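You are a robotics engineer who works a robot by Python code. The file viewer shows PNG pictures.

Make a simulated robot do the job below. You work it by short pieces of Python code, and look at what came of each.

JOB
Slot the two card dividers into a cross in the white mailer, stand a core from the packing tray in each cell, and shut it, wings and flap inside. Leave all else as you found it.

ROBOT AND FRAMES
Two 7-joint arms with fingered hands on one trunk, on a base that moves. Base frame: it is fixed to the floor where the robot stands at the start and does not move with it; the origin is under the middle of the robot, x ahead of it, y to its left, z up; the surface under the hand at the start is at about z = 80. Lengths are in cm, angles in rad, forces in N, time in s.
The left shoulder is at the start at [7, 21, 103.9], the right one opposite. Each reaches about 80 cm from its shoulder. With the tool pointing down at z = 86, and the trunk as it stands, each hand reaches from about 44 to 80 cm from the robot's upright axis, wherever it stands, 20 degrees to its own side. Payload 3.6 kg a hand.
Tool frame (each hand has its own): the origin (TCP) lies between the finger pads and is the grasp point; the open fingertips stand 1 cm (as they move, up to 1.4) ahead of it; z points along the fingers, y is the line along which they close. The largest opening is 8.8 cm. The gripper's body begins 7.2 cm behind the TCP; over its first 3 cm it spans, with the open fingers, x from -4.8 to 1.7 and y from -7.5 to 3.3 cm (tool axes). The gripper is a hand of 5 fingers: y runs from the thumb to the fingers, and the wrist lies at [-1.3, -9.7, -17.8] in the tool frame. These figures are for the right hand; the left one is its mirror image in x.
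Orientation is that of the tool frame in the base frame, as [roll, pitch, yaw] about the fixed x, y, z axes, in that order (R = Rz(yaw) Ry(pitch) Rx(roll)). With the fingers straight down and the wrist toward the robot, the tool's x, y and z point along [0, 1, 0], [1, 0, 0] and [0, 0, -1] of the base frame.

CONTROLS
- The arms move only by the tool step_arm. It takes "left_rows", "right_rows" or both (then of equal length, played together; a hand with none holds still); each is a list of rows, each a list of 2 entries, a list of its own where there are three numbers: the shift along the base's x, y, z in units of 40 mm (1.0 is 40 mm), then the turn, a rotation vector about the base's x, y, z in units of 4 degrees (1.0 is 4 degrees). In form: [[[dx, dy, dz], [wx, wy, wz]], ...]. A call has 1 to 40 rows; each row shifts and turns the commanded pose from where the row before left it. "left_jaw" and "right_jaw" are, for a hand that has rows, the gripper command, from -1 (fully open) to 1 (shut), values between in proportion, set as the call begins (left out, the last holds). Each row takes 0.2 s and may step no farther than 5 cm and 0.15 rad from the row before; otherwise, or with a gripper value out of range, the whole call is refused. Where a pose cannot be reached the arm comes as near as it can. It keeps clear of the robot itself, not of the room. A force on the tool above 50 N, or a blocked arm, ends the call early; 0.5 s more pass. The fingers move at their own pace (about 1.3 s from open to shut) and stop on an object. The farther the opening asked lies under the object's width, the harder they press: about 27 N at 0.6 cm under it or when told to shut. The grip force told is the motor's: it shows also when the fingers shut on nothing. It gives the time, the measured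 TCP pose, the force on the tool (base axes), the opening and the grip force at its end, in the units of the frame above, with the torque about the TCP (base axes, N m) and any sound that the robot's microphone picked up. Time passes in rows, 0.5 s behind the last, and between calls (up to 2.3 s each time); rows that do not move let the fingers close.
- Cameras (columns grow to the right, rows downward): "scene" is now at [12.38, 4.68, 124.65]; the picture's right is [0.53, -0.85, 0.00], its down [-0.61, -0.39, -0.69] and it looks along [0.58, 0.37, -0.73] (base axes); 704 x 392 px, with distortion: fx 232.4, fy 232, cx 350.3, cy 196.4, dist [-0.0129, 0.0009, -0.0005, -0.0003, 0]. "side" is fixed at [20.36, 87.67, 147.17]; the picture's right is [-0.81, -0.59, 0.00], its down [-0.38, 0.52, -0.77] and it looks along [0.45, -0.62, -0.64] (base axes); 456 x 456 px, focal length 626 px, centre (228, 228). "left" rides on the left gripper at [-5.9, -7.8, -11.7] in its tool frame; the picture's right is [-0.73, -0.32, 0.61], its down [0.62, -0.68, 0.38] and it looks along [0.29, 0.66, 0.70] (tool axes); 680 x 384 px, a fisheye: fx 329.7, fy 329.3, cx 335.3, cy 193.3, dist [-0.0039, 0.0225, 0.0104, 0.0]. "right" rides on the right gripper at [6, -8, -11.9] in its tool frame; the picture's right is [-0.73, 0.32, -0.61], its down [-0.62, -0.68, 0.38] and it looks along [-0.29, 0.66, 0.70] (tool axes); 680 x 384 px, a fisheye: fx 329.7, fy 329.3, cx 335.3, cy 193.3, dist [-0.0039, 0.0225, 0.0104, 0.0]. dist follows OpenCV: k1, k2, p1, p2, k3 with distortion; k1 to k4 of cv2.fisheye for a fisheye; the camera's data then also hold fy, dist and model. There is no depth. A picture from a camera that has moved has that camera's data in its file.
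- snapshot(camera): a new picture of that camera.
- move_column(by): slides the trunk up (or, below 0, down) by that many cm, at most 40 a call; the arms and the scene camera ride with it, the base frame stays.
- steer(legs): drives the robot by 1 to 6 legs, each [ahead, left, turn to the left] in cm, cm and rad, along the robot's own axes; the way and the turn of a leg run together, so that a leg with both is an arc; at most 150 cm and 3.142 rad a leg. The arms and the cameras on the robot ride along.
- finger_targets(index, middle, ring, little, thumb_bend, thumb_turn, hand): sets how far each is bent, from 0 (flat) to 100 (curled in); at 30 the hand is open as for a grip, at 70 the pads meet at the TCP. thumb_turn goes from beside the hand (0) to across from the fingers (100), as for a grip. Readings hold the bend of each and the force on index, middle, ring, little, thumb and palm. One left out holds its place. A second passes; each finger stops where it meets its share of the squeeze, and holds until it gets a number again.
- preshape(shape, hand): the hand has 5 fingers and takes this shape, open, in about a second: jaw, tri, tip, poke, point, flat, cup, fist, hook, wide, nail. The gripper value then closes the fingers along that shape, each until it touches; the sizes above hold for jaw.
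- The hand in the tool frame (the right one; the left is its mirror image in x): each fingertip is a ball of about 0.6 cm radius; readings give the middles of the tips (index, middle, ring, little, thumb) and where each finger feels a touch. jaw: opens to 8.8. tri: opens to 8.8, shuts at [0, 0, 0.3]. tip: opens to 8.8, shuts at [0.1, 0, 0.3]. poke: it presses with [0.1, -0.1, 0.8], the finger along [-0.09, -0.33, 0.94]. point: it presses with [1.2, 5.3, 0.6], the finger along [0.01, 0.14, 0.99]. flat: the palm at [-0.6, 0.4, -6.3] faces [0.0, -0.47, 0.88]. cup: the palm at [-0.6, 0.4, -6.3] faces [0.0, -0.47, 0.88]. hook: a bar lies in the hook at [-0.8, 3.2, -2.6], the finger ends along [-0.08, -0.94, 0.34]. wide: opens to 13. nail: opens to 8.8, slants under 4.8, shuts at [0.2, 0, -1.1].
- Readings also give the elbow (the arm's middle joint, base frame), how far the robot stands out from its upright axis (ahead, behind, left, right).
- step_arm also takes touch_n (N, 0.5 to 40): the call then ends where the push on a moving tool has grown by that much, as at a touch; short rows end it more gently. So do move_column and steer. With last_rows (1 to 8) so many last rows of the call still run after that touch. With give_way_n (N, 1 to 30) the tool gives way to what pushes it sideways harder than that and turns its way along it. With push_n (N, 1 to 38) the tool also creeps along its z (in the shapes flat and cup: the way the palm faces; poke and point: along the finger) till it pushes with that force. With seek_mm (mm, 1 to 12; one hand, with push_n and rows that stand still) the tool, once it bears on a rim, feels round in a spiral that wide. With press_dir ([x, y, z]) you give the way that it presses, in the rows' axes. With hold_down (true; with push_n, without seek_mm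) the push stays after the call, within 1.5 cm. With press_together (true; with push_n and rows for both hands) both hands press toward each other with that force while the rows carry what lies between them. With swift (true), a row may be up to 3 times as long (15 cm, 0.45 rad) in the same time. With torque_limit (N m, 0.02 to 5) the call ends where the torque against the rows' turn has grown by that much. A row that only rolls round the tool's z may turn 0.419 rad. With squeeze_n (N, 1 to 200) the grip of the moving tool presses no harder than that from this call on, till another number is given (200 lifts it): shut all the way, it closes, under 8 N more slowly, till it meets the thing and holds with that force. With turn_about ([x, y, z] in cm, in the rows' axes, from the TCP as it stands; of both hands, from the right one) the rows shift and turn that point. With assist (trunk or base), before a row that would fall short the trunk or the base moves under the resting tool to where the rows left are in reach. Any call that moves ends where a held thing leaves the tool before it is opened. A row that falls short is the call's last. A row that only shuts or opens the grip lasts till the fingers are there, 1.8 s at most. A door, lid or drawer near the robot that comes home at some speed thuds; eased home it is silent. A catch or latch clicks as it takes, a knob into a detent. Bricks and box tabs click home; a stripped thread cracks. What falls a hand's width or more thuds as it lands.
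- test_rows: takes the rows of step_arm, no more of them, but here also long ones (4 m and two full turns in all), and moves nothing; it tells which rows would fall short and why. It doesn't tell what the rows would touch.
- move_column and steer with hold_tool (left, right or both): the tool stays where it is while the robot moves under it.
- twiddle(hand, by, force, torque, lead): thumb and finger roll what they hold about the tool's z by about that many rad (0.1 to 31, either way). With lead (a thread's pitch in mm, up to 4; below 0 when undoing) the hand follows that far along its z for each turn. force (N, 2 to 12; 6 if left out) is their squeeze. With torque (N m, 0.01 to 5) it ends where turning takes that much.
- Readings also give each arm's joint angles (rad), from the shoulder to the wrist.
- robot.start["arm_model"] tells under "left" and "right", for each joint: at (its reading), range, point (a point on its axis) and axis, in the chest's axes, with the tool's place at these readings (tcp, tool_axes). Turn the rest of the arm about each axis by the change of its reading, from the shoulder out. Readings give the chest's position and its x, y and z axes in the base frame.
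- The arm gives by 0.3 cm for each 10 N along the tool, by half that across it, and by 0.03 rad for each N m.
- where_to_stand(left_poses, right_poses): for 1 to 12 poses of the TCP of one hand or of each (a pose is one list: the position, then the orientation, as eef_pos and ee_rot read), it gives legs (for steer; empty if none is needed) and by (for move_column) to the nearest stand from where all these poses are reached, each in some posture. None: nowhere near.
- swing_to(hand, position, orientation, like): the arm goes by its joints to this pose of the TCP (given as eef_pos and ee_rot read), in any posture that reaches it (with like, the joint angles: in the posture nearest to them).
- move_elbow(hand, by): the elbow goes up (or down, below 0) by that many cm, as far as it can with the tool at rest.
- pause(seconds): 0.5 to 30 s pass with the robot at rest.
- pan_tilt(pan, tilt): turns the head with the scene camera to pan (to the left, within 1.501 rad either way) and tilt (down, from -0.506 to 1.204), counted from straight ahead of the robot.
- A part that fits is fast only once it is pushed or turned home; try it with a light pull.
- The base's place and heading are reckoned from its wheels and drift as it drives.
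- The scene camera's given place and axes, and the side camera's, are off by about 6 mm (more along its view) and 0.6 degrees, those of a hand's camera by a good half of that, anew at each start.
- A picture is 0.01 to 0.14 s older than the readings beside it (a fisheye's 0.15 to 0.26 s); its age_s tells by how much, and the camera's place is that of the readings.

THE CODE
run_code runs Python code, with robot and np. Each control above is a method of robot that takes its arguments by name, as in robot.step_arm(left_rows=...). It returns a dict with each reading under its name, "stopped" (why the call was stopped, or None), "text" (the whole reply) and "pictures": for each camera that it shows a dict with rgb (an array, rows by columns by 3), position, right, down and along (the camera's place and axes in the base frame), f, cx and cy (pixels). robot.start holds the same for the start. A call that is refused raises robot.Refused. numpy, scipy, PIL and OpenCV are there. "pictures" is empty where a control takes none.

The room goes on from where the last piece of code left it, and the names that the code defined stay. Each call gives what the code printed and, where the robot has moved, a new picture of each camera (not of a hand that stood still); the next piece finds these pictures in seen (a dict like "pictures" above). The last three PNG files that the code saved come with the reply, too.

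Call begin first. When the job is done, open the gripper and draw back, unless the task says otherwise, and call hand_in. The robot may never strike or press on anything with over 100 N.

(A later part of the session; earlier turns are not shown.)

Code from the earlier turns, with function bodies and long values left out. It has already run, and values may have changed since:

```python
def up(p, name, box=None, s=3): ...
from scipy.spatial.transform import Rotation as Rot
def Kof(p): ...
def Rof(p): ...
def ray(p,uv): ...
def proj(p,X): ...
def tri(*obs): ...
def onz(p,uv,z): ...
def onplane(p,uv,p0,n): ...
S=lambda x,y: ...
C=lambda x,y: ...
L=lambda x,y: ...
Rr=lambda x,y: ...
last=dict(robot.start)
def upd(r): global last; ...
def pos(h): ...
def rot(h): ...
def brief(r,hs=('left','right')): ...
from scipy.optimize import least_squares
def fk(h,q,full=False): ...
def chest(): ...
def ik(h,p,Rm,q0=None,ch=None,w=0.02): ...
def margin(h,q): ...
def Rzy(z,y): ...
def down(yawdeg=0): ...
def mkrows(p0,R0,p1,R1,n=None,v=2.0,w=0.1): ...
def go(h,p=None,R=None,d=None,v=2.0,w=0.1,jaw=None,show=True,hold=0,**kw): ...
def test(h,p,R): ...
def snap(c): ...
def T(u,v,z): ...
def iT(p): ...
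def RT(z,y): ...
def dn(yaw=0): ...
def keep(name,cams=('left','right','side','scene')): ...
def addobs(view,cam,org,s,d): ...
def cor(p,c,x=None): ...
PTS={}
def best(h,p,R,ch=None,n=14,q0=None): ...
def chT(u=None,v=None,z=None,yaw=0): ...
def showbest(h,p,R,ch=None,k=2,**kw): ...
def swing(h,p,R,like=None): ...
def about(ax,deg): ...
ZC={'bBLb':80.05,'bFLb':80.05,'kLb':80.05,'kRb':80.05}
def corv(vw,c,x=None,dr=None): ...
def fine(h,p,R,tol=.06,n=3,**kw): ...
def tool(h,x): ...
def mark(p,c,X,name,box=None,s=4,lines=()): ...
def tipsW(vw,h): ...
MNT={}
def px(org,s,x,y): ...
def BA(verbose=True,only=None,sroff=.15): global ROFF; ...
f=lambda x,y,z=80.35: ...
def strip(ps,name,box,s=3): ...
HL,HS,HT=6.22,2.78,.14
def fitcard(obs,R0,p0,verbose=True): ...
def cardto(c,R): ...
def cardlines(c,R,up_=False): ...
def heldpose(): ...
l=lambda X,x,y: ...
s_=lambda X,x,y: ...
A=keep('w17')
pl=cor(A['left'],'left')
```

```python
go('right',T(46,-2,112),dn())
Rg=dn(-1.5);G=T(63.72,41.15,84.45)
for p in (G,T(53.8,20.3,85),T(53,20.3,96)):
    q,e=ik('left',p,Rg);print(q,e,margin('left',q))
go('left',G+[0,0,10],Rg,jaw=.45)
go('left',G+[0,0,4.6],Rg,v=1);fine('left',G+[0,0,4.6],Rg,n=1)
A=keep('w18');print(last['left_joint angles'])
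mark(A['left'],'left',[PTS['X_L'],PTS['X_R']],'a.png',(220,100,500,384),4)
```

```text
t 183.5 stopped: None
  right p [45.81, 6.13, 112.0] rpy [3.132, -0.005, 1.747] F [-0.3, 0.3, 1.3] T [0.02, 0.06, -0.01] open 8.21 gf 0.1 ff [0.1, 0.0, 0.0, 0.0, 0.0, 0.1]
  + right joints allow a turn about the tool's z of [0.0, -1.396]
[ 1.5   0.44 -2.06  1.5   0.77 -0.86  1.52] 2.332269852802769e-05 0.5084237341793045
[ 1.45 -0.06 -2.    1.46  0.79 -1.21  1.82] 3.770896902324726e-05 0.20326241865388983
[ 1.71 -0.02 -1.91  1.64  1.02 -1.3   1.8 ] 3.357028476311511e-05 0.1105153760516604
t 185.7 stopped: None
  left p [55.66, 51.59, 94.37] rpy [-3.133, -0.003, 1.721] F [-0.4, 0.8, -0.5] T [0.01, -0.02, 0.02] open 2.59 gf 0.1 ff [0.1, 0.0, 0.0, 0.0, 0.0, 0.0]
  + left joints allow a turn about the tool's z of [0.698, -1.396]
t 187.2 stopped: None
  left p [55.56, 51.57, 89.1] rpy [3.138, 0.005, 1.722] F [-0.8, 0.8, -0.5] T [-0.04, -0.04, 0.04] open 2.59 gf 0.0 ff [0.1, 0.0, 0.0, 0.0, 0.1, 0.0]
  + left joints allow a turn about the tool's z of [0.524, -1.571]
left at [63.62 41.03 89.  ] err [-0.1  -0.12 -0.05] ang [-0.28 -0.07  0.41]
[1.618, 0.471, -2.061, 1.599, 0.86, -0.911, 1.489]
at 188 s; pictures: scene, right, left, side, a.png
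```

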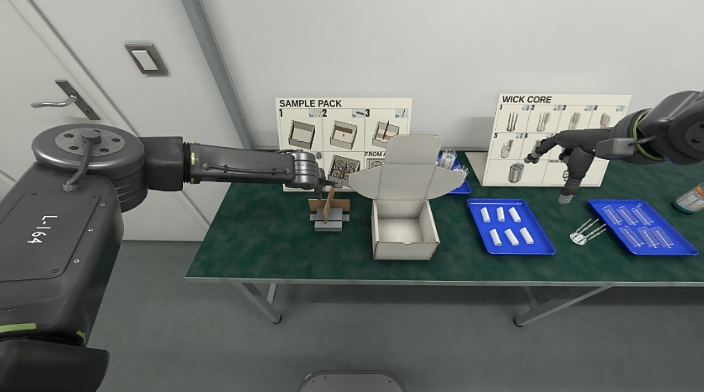

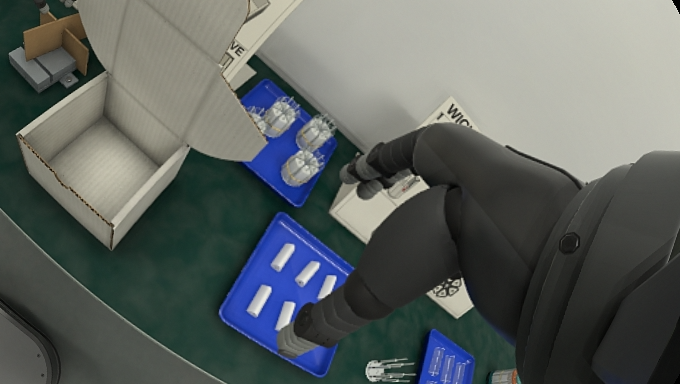

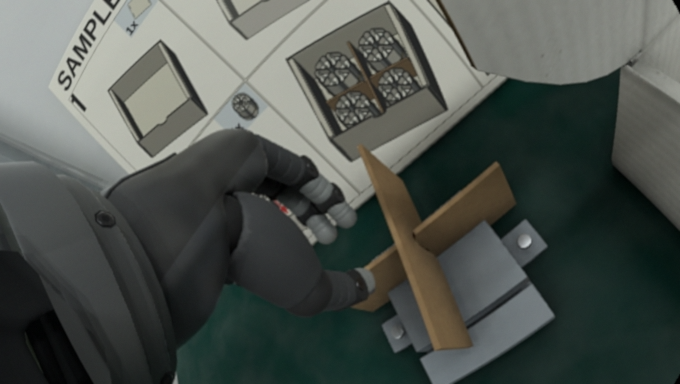

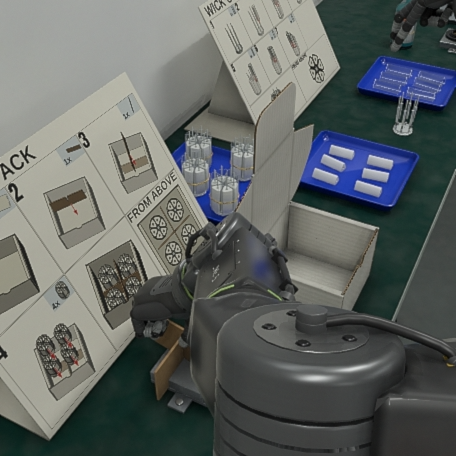

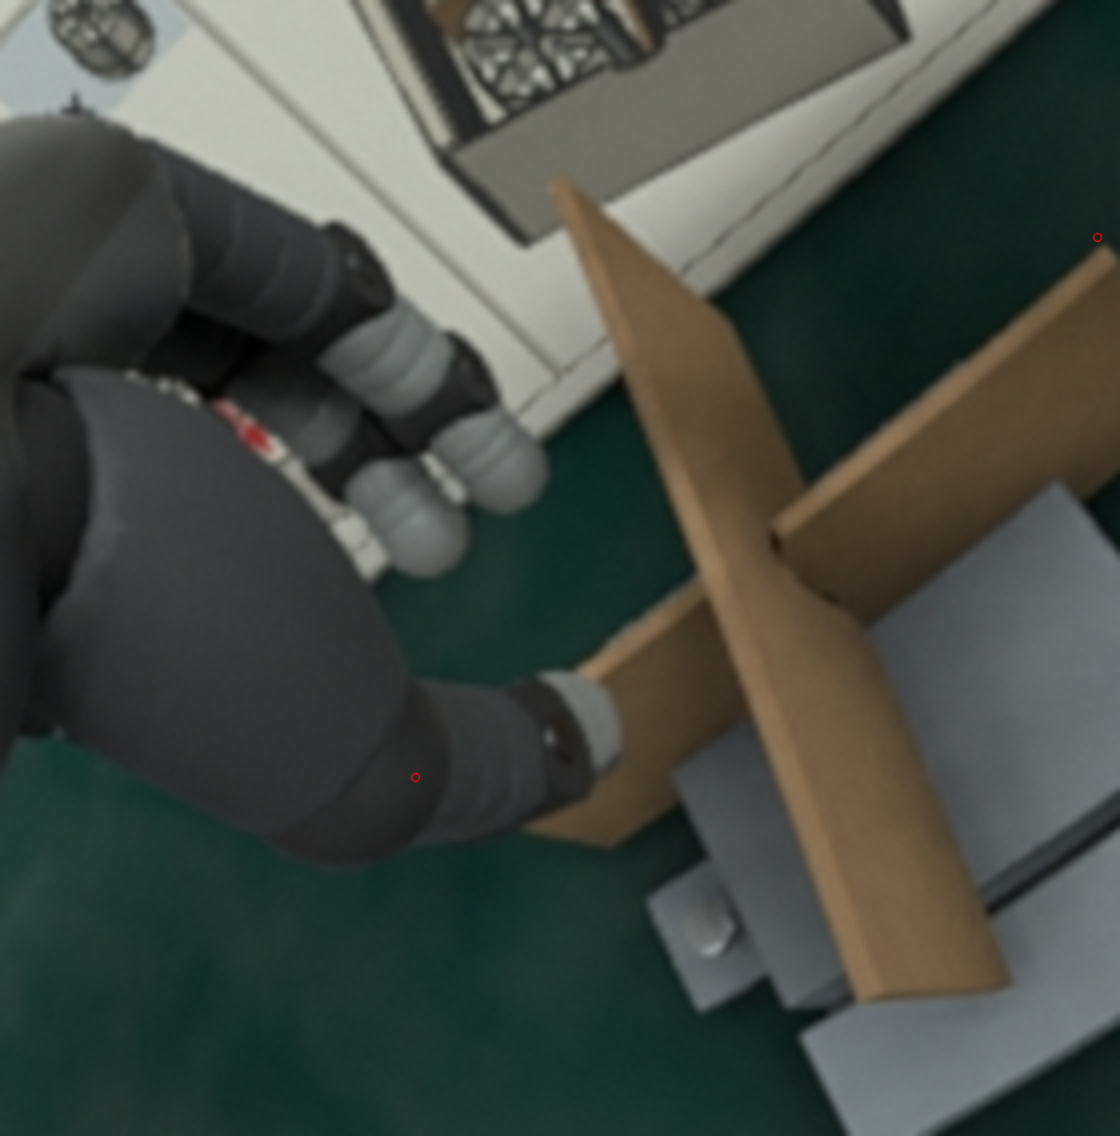

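```python
r=go('left',G+T(0,.1,0),Rg,v=.5,touch_n=2.5);print(iT(pos('left')))
A0=snap('left')
r=go('left',d=[0,0,0],jaw=1,squeeze_n=4,hold=10);print(r['left_fingertips'])
A1=snap('left')
strip([A0,A1],'a.png',(260,80,520,360),3)
```

```text
t 190.3 stopped: None
  left p [55.7, 51.64, 84.44] rpy [-3.14, -0.001, 1.719] F [-0.7, -0.7, -0.3] T [0.03, 0.02, -0.03] open 2.59 gf 0.1 ff [0.0, 0.1, 0.1, 0.0, 0.0, 0.0]
  + left joints allow a turn about the tool's z of [0.524, -1.571]
[63.82 41.18 84.44]
t 193.6 stopped: None
  left p [55.71, 51.62, 84.47] rpy [3.141, 0.001, 1.719] F [0.5, 0.7, 0.7] T [0.02, -0.02, 0.03] open 0.0 gf 4.1 ff [3.8, 2.0, 0.1, 0.0, 5.5, 0.0]
  + left_mean force [0.28, 0.03, 0.17]
  + left_touch [[-0.79, 0.05, 0.35], [0.84, 0.05, 0.34], None, None, [-0.04, -0.29, 0.25]]
  + right_mean force [-0.04, -0.04, 0.06]
  + left joints allow a turn about the tool's z of [0.524, -1.571]
[[-0.79, 0.28, 0.34], [0.81, 0.39, 0.37], [2.09, -0.34, -5.33], [3.09, -0.66, -5.68], [-0.03, -0.83, 0.27]]
at 194 s; pictures: scene, left, side, a.png
```

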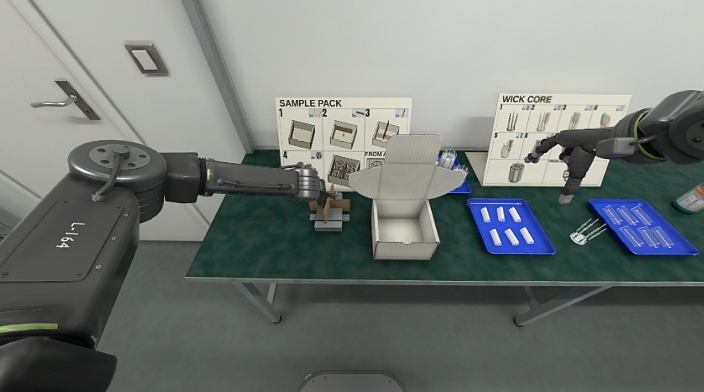

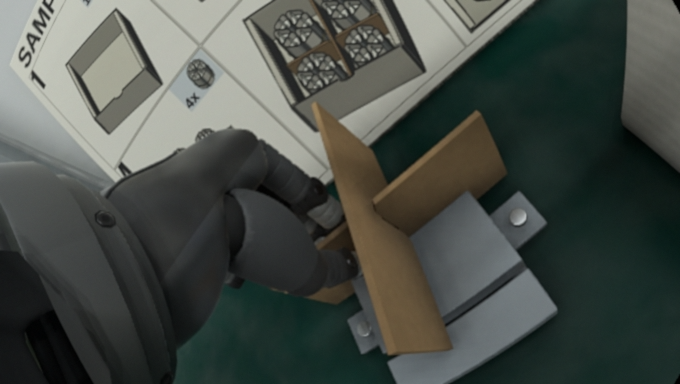

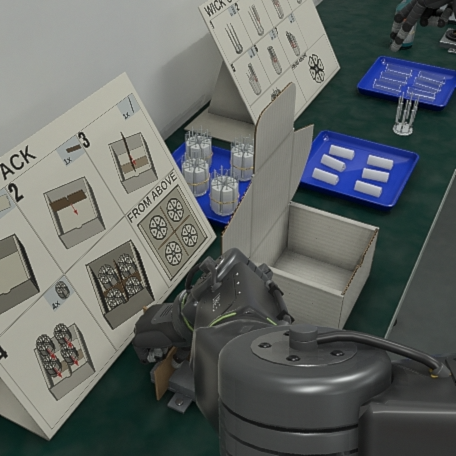

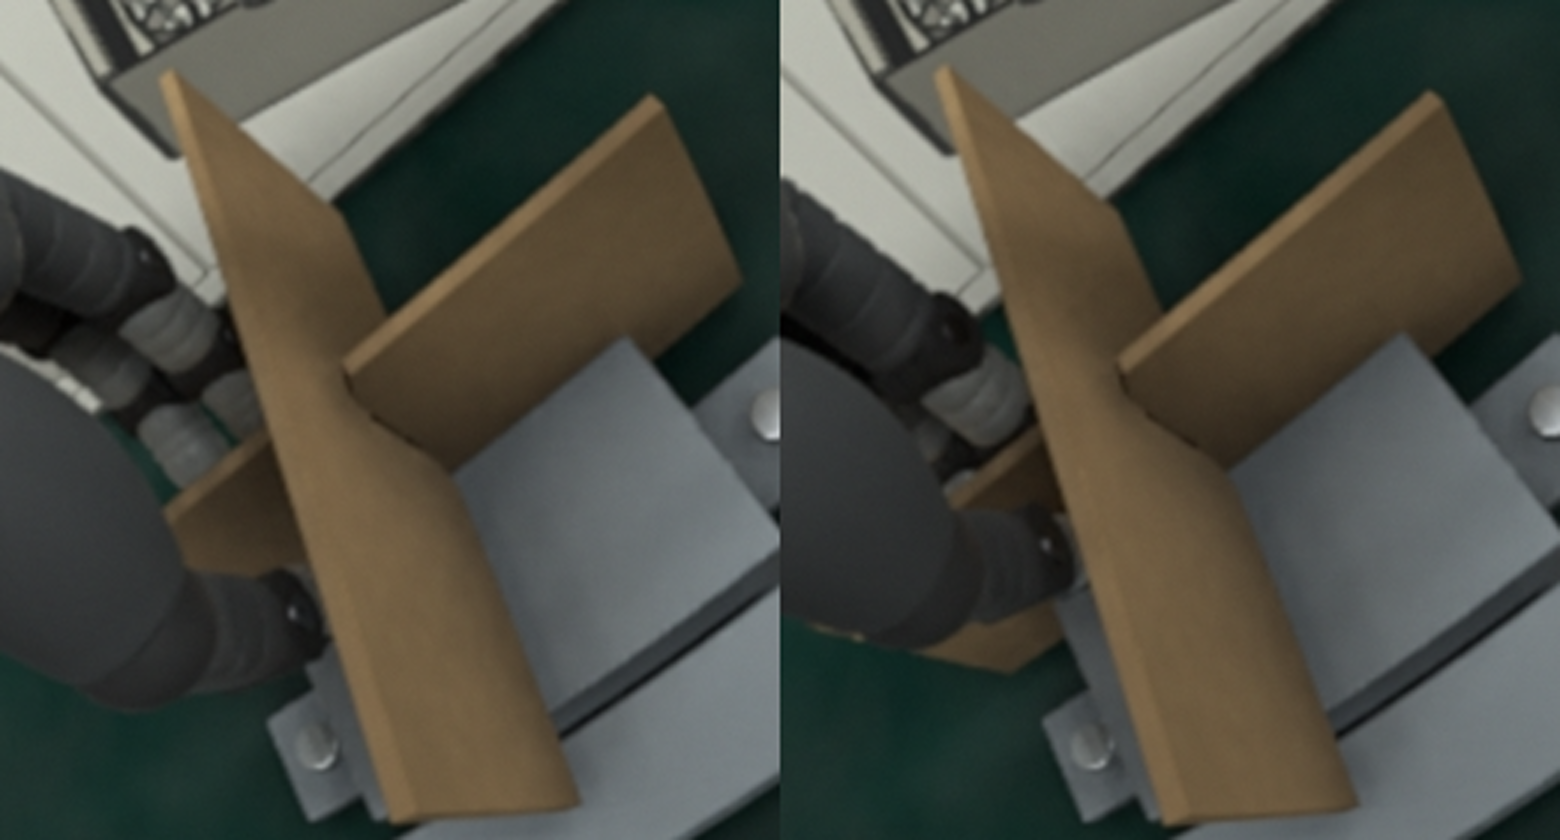

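```python
r=go('left',d=[0,0,1.5],v=.25);A0=snap('left')
r=go('left',d=[0,0,1.3],v=.25);A1=snap('left')
r=upd(robot.pause(seconds=1.5));A2=snap('left')
strip([A0,A1,A2],'a.png',(280,80,540,384),2)
```

```text
t 195.2 stopped: None
  left p [55.68, 51.78, 85.96] rpy [3.141, 0.001, 1.719] F [0.2, 0.3, -0.1] T [0.02, -0.03, -0.01] open 0.0 gf 4.0 ff [3.6, 2.2, 0.0, 0.0, 5.5, 0.0]
  + left_touch [[-0.82, 0.03, 0.41], [0.83, 0.02, 0.41], None, None, [0.01, -0.33, 0.25]]
  + left joints allow a turn about the tool's z of [0.524, -1.571]
t 196.6 stopped: None
  left p [55.53, 51.77, 87.2] rpy [3.141, 0.001, 1.719] F [0.6, 0.7, -0.1] T [0.01, 0.02, 0.0] open 0.0 gf 3.5 ff [3.1, 2.6, 0.1, 0.0, 5.7, 0.0]
  + left_touch [[-0.88, -0.11, 0.4], [0.83, 0.06, 0.3], None, None, [0.03, -0.4, 0.31]]
  + left joints allow a turn about the tool's z of [0.524, -1.571]
at 198 s; pictures: scene, left, side, a.png
```

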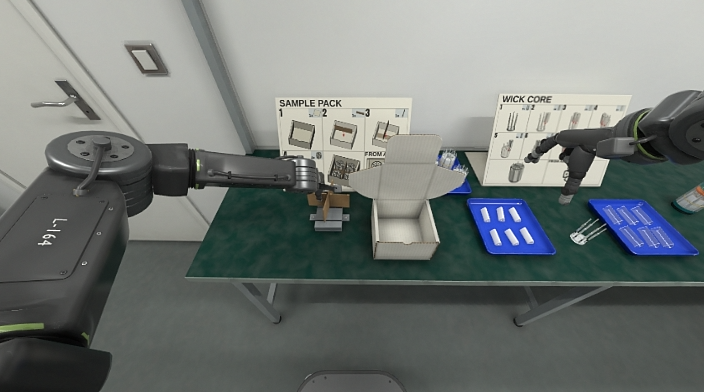

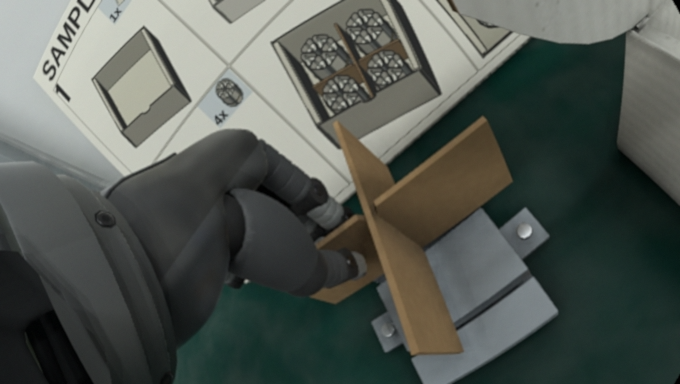

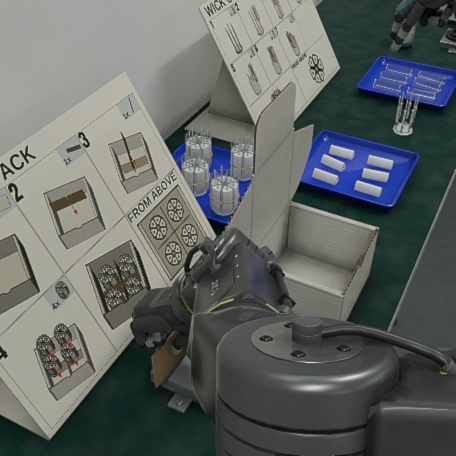

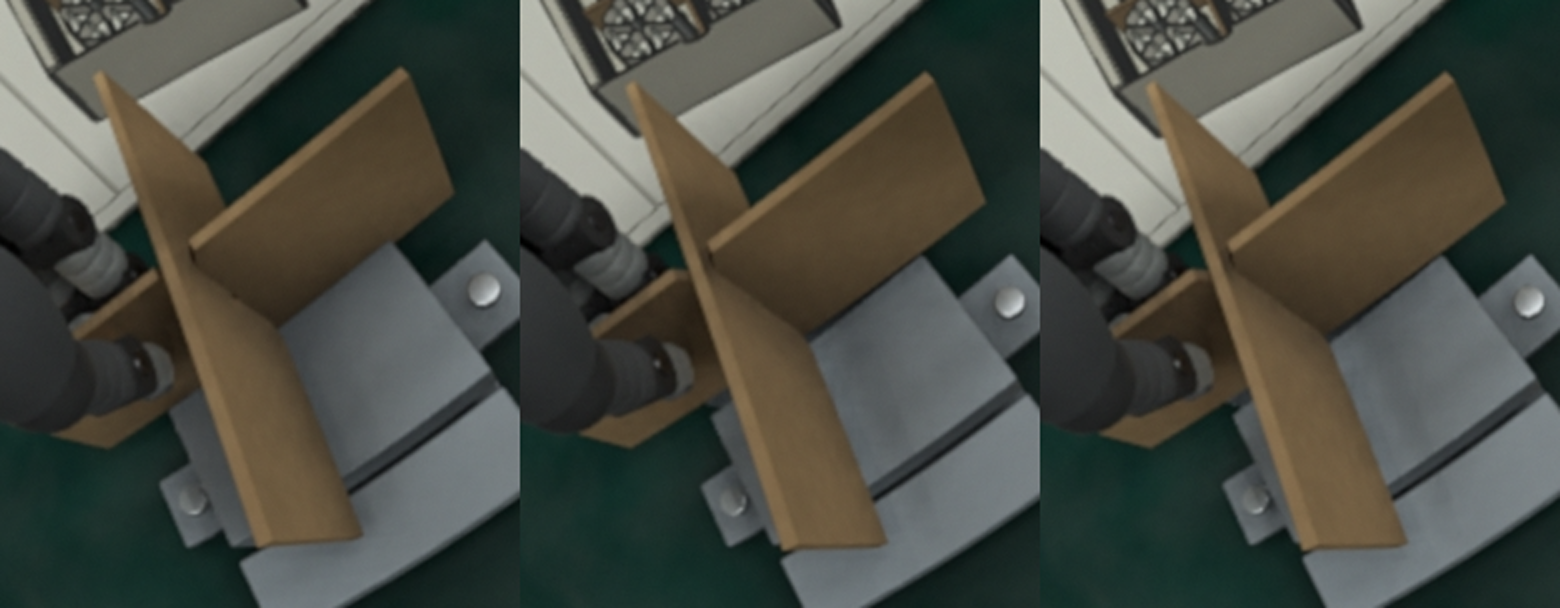

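```python
go('left',T(60,42,90),Rg,v=1)
go('left',T(52.5,40,96),Rg,v=1)
rows=mkrows(pos('left'),rot('left'),T(52.8,20.3,96),Rg,v=1.5)+mkrows(T(52.8,20.3,96),Rg,T(53.8,20.3,84.5),Rg,v=1.5)
r=robot.test_rows(left_rows=rows);print(r['text'])
A=keep('w19');up(A['left'],'a.png',(280,80,560,384),4)
```

```text
t 199.5 stopped: None
  left p [51.86, 51.63, 90.03] rpy [3.141, 0.003, 1.718] F [-0.1, 0.3, 0.4] T [0.01, 0.0, -0.02] open 0.0 gf 3.9 ff [3.1, 2.7, 0.1, 0.0, 5.7, 0.1]
  + left_touch [[-0.76, -0.13, 0.35], [0.86, 0.1, 0.25], None, None, [0.06, -0.35, 0.23]]
  + left joints allow a turn about the tool's z of [0.698, -1.571]
t 202.0 stopped: None
  left p [44.66, 48.66, 96.03] rpy [-3.14, 0.003, 1.718] F [0.2, 0.1, -0.7] T [0.01, -0.03, 0.03] open 0.0 gf 4.0 ff [3.1, 2.5, 0.0, 0.0, 5.7, 0.0]
  + left_touch [[-0.78, -0.13, 0.44], [0.8, 0.04, 0.28], None, None, [-0.02, -0.41, 0.27]]
  + left joints allow a turn about the tool's z of [0.873, -1.745]
every row is in reach
left fingertips at the last pose, as now bent (base frame): [[50.0, 28.6, 84.1], [49.8, 30.2, 84.1], [48.8, 31.3, 89.8], [48.5, 32.3, 90.2], [48.7, 29.2, 84.2]]
at 202 s; pictures: scene, left, side, a.png
```

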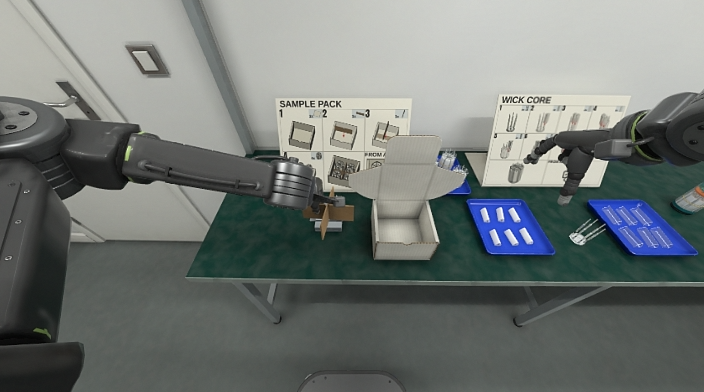

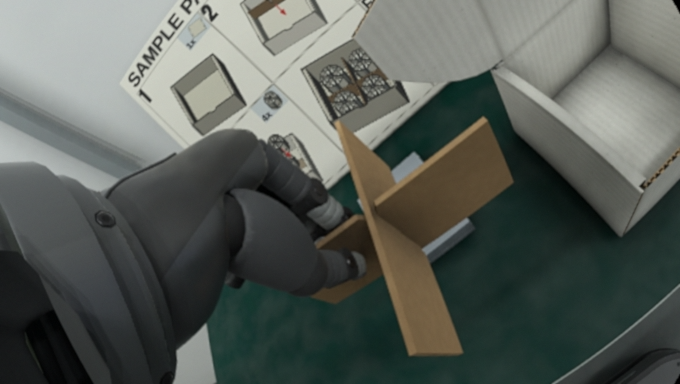

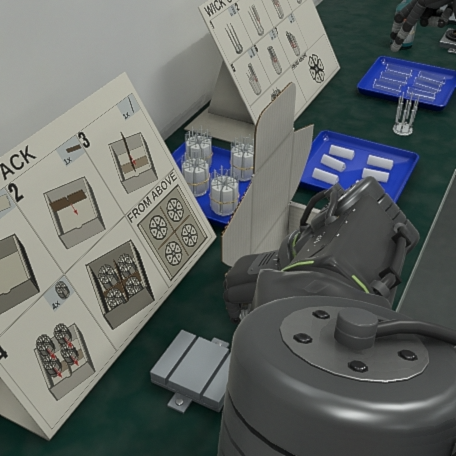

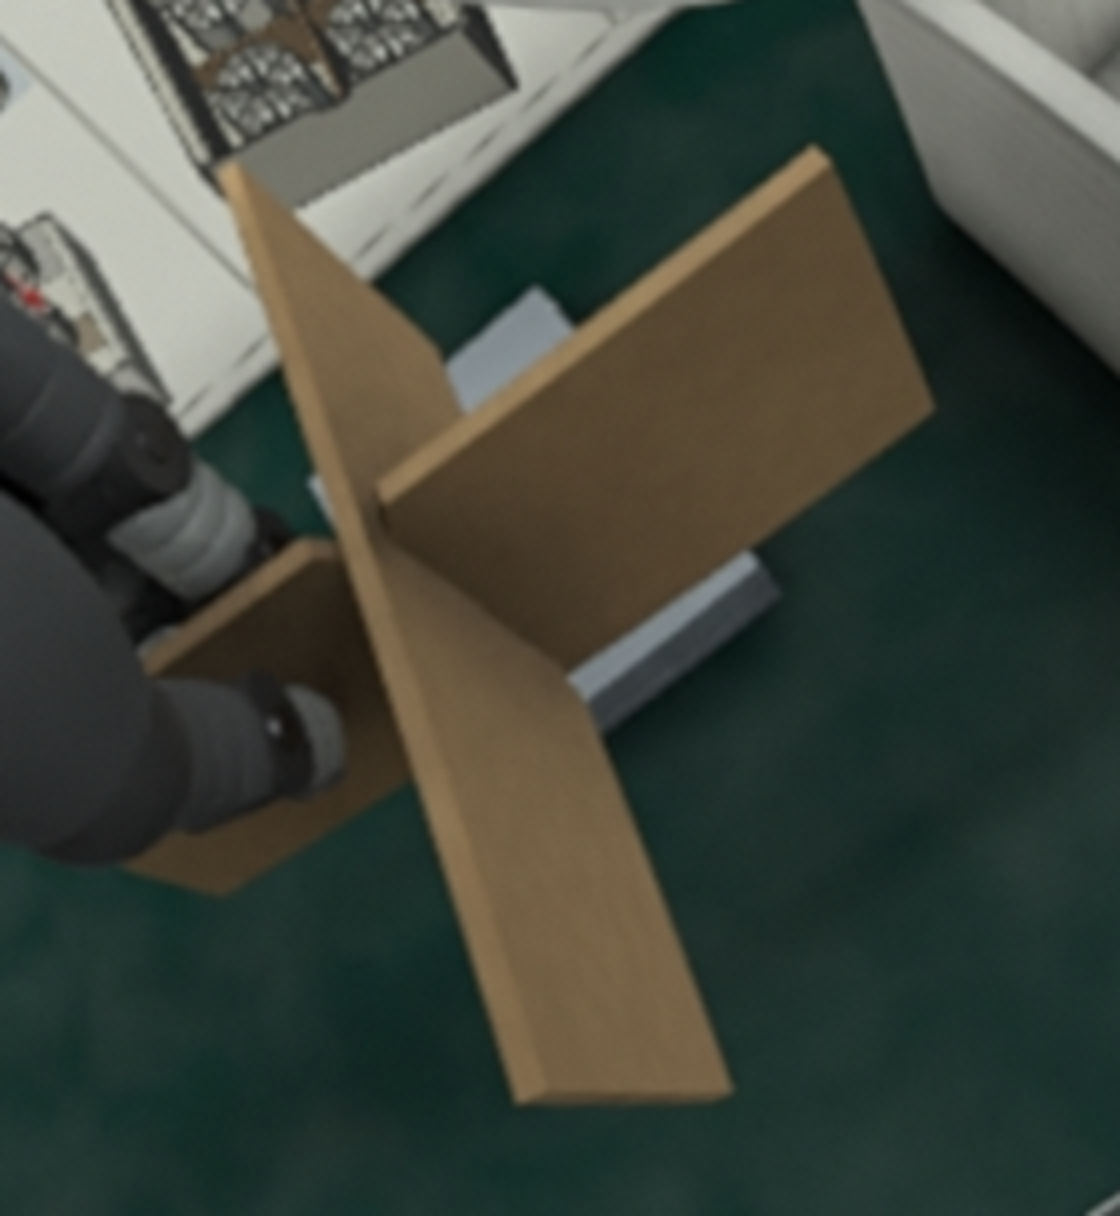

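```python
def fitcross(cam,lo,upo,org,s,R0,p0):
    def f(x):
        R=Rot.from_rotvec(x[3:6])*R0;R2=R*Rot.from_euler('zy',x[6:8])
        a=[proj(cam,p0+x[:3]+R.apply(X))[0]-px(org,s,*uv) for X,uv in lo]
        b=[proj(cam,p0+x[:3]+R2.apply(X))[0]-px(org,s,*uv) for X,uv in upo]
        return np.r_[np.ravel(a),np.ravel(b),x[7]/.03]
    s_=least_squares(f,np.zeros(8));print('res',s_.fun,'yaw/pitch of upper',np.degrees(s_.x[6:]))
    return p0+s_.x[:3],Rot.from_rotvec(s_.x[3:6])*R0
camT=cor(MNT['left'],'left')
lo=[((-HT,-HL,HS),(830,165)),((HT,-HL,HS),(815,143)),((-HT,-HL,-HS),(935,407)),((-HT,HL,-HS),(225,895)),((-HT,-.5,HS),(390,508)),((-HT,.5,HS),(316,563))]
upo=[((HL,HT,HS),(219,168)),((HL,-HT,HS),(238,160)),((HL,-HT,-HS),(438,350)),((-HL,HT,HS),(517,1105)),((-HL,-HT,HS),(548,1088)),((-HL,-HT,-HS),(733,1088))]
Rn=down(0).inv()
cT,cTR=fitcross(camT,lo,upo,(280,80),4,Rn,np.array([-2.5,0,1.2]))
print(cT,(Rn.inv()*cTR).as_euler('xyz',degrees=True))
Rb=Rot.from_euler('z',9.0,degrees=True)
p,R=cardto(T(52.8,17.87,89.25+HS+2.2),Rb);print(iT(p))
go('left',p,R,v=1.2)
p,R=cardto(T(53.75,17.87,89.25+HS+.6),Rb);go('left',p,R,v=.4);fine('left',p,R,n=1)
A=keep('w20')
rim=[T(47.25,24.84,89.25),T(60.5,24.63,89.25),T(60.28,10.9,89.25),T(47.05,11.1,89.25)]
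def crosslines(c,R):
    Ls=[]
    for X in ([(-HT,-HL,HS),(-HT,HL,HS),(-HT,HL,-HS),(-HT,-HL,-HS)],):
        Y=[c+R.apply(x) for x in X];Ls+=[(Y[i],Y[(i+1)%4]) for i in range(4)]
    return Ls
mark(A['left'],'left',[],'a.png',(260,40,620,384),3,lines=[(rim[i],rim[(i+1)%4]) for i in range(4)]+crosslines(*heldpose()))
up(A['right'],'b.png',(0,20,260,280),4);up(A['scene'],'c.png',(340,160,470,280),7)
```

```text
res [ 0.44 -0.57  0.16  1.02 -0.58 -0.21  0.92 -0.02  0.17 -0.75  0.23 -0.7
  0.04  0.91 -0.77 -0.07 -0.22 -0.46  0.16 -0.62 -0.39  0.84 -0.19  0.69
  0.31] yaw/pitch of upper [-5.93  0.54]
[-2.55 -0.34  1.18] [ 0.98  1.21 -2.  ]
[53.07 20.44 95.37]
t 206.0 stopped: None
  left p [48.95, 29.26, 95.38] rpy [3.118, 0.015, 1.767] F [-0.2, 0.4, -0.3] T [-0.03, 0.01, 0.03] open 0.0 gf 3.7 ff [3.1, 2.7, 0.1, 0.0, 5.6, 0.0]
  + left_touch [[-0.77, -0.1, 0.45], [0.78, -0.03, 0.25], None, None, [0.04, -0.39, 0.27]]
  + left joints allow a turn about the tool's z of [1.222, -0.698]
t 207.4 stopped: None
  left p [49.49, 29.46, 93.71] rpy [3.118, 0.015, 1.767] F [0.7, -0.3, -0.4] T [0.03, -0.02, 0.0] open 0.0 gf 3.8 ff [2.9, 2.5, 0.0, 0.1, 5.5, 0.0]
  + left_touch [[-0.8, -0.11, 0.44], [0.8, 0.01, 0.24], None, None, [-0.03, -0.41, 0.23]]
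  + left joints allow a turn about the tool's z of [1.047, -0.698]
left at [54.   20.45 93.66] err [-0.02  0.01 -0.11] ang [ 0.23 -0.24  0.39]
at 208 s; pictures: scene, left, side, a.png, b.png, c.png
```

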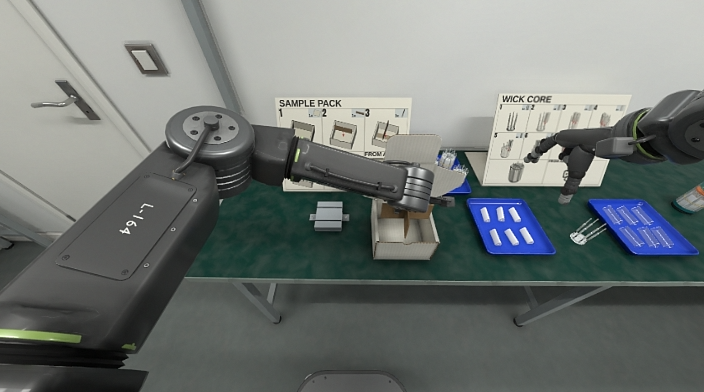

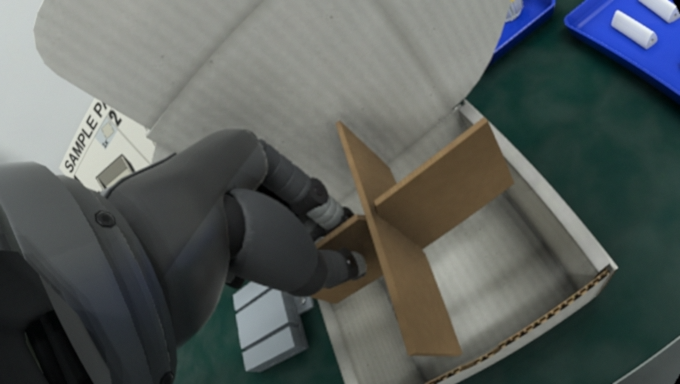

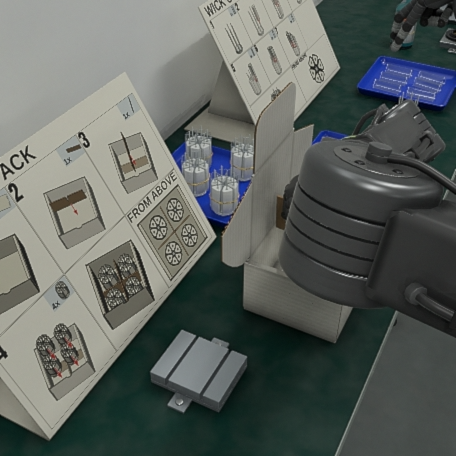

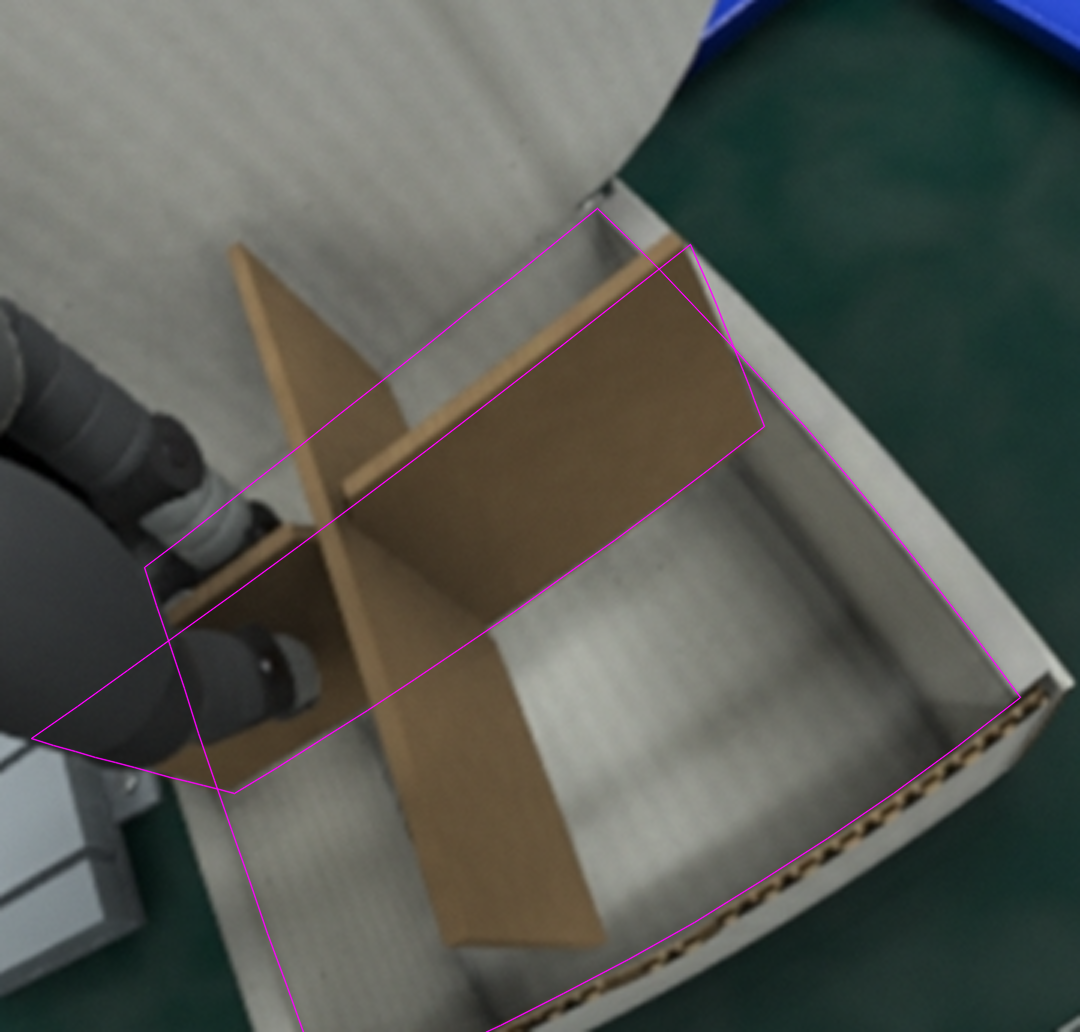

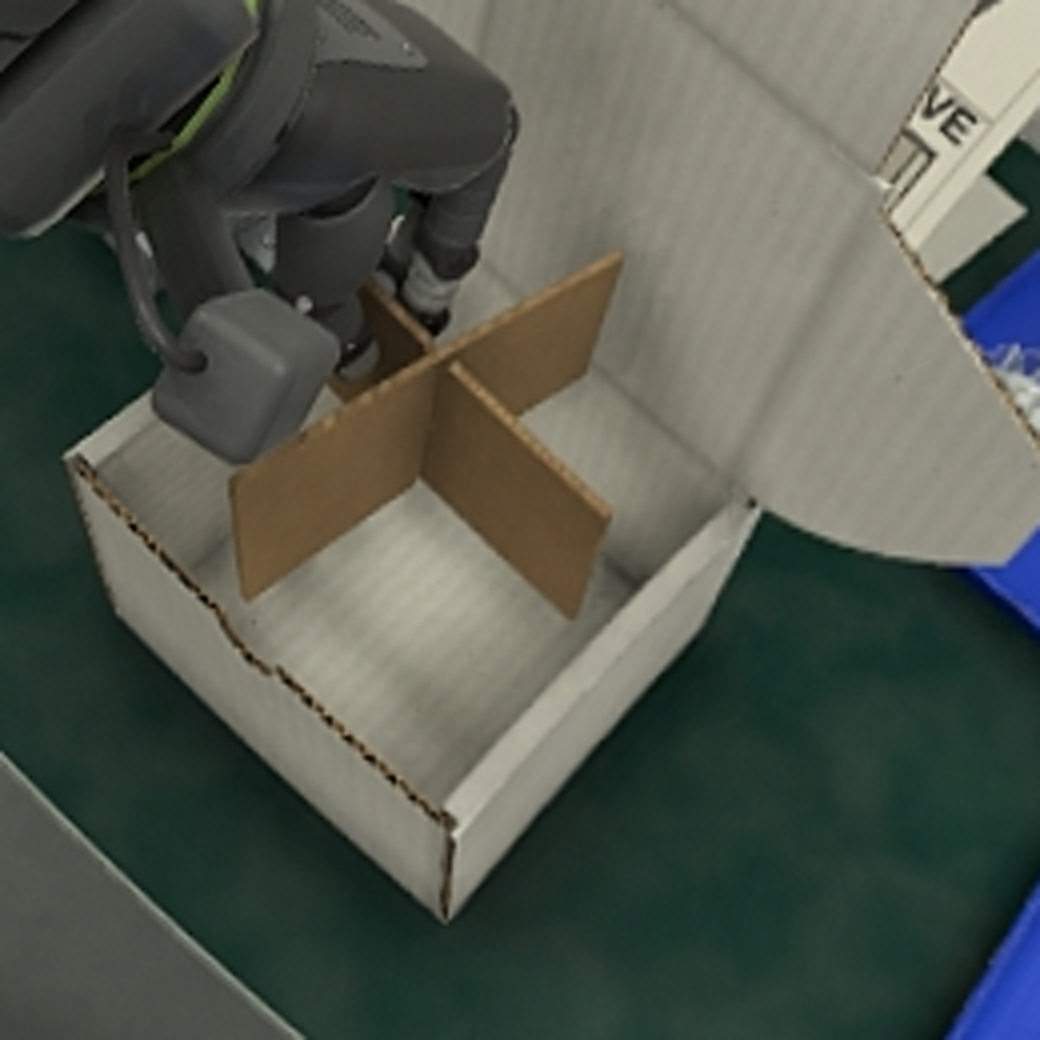

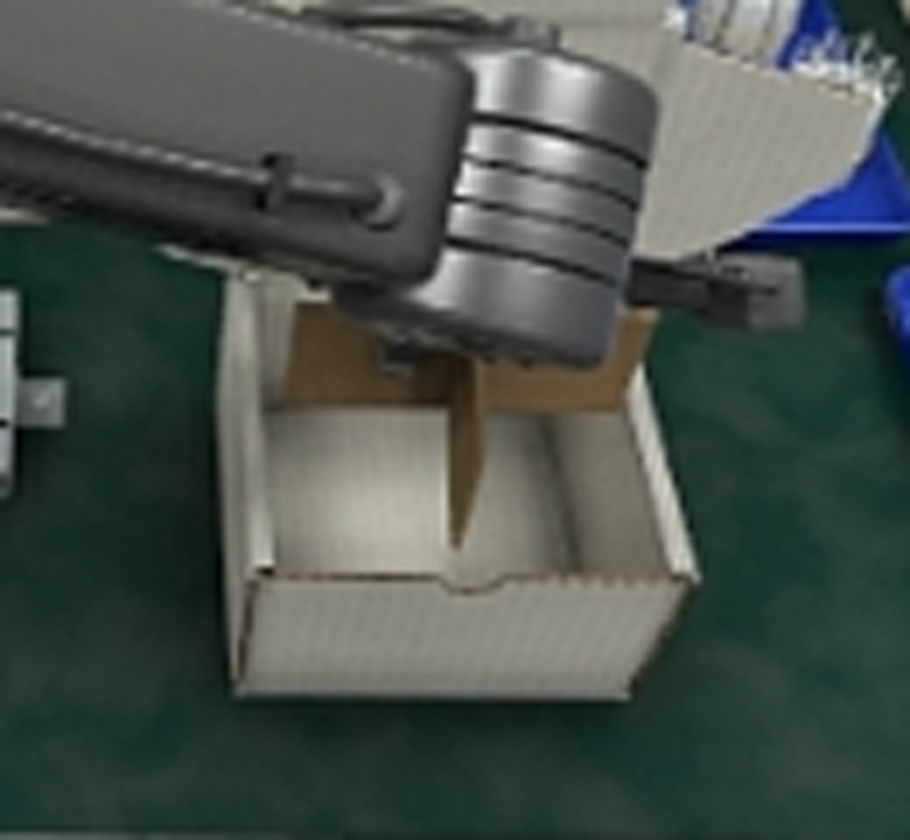

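```python
Rb2=Rot.from_euler('z',10.5,degrees=True)
p,R=cardto(T(53.8,17.87,89.25+HS-2),Rb2);r=go('left',p,R,v=.4,touch_n=2);B0=snap('right')
if not r['stopped']:
    p,R=cardto(T(53.85,17.87,80.4+HS+2.2),Rb2);r=go('left',p,R,v=.5,touch_n=2)
B1=snap('right');print(iT(pos('left')))
strip([B0,B1],'b.png',(0,60,240,270),3)
```

```text
t 209.7 stopped: None
  left p [49.66, 29.59, 91.32] rpy [3.124, 0.017, 1.791] F [-0.4, -0.1, 0.4] T [-0.01, 0.01, 0.0] open 0.0 gf 3.7 ff [3.0, 2.6, 0.0, 0.1, 5.6, 0.0]
  + left_touch [[-0.78, -0.15, 0.38], [0.77, 0.02, 0.27], None, None, [0.0, -0.35, 0.32]]
  + left joints allow a turn about the tool's z of [1.047, -0.698]
t 212.2 stopped: None
  left p [49.52, 29.39, 86.46] rpy [3.117, 0.015, 1.791] F [-0.3, 0.0, -0.6] T [-0.02, 0.0, 0.01] open 0.0 gf 4.0 ff [3.0, 2.6, 0.0, 0.0, 5.6, 0.0]
  + left_touch [[-0.8, -0.12, 0.41], [0.8, -0.07, 0.23], None, None, [-0.02, -0.31, 0.25]]
  + left joints allow a turn about the tool's z of [1.222, -0.698]
[53.87 20.34 86.46]
at 212 s; pictures: scene, left, side, b.png
```

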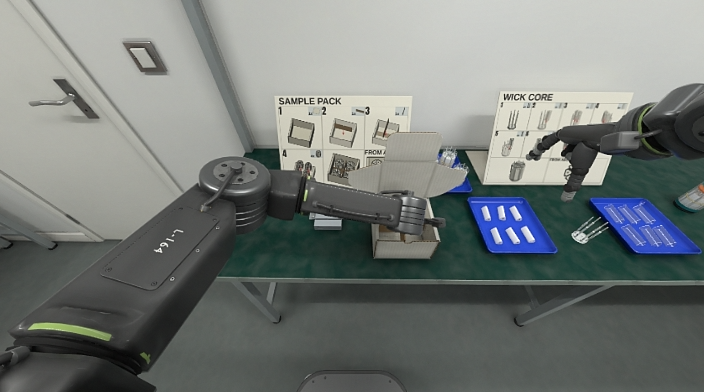

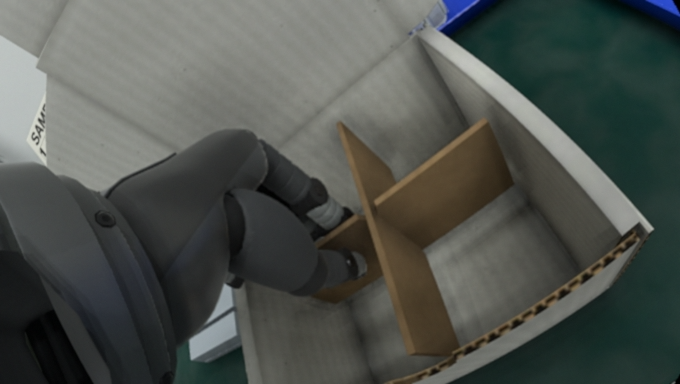

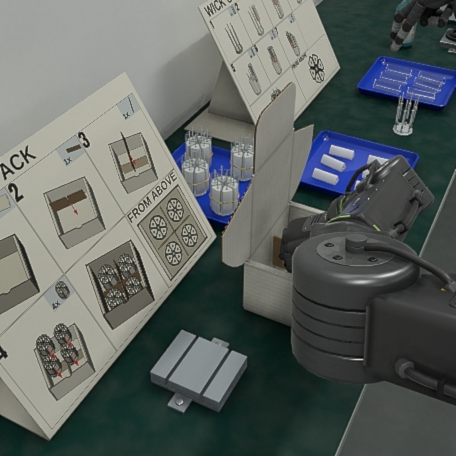

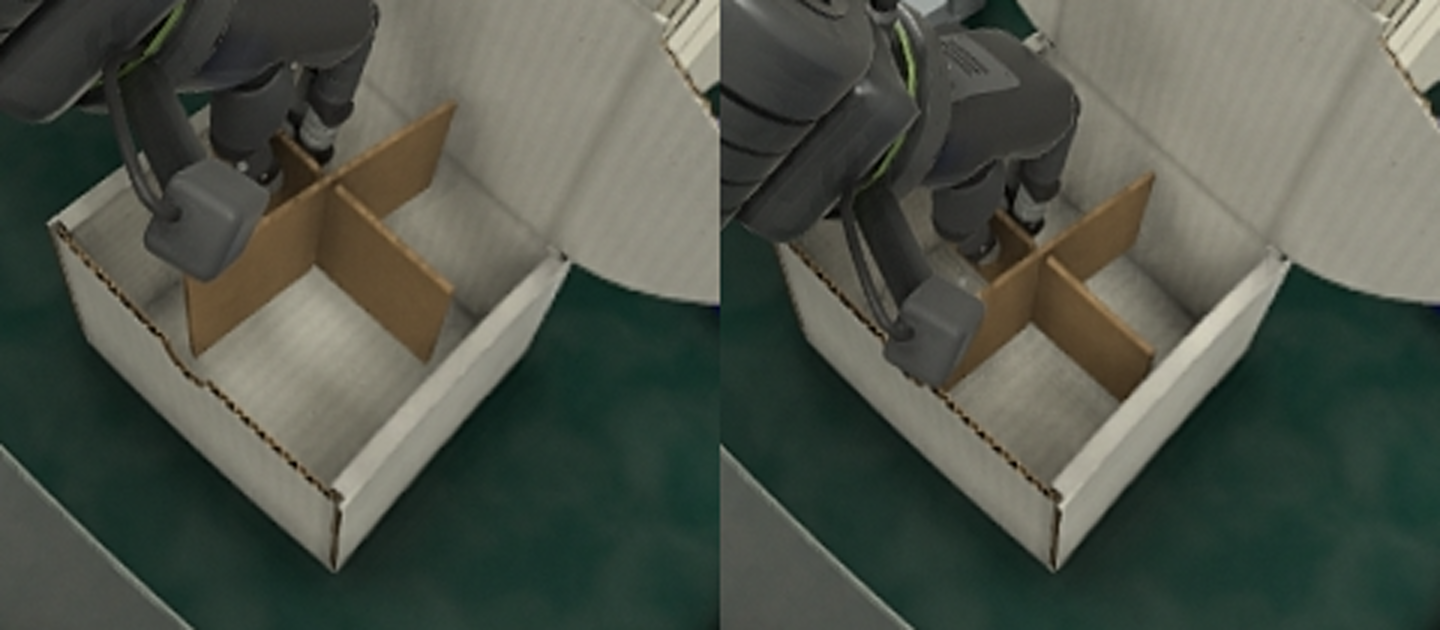

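```python
p,R=cardto(T(53.95,17.87,80.4+HS+.1),Rb2);r=go('left',p,R,v=.25,touch_n=1.8);print(iT(pos('left')),iT(heldpose()[0]))
A=keep('w21')
mark(A['left'],'left',[],'a.png',(260,0,680,384),3,lines=[(rim[i],rim[(i+1)%4]) for i in range(4)]+crosslines(*heldpose()))
up(A['side'],'b.png',(220,180,400,360),5)
```

```text
t 214.4 stopped: None
  left p [49.99, 29.55, 84.28] rpy [3.121, 0.021, 1.791] F [-0.3, 0.2, -0.3] T [0.03, 0.02, -0.03] open 0.0 gf 4.0 ff [3.0, 2.7, 0.0, 0.6, 5.6, 0.0]
  + left_touch [[-0.82, -0.14, 0.46], [0.83, -0.04, 0.33], None, [4.33, 1.18, -4.82], [-0.02, -0.37, 0.32]]
  + left joints allow a turn about the tool's z of [1.047, -0.698]
[54.36 20.42 84.28] [54.17 17.84 83.14]
at 214 s; pictures: scene, left, side, a.png, b.png
```

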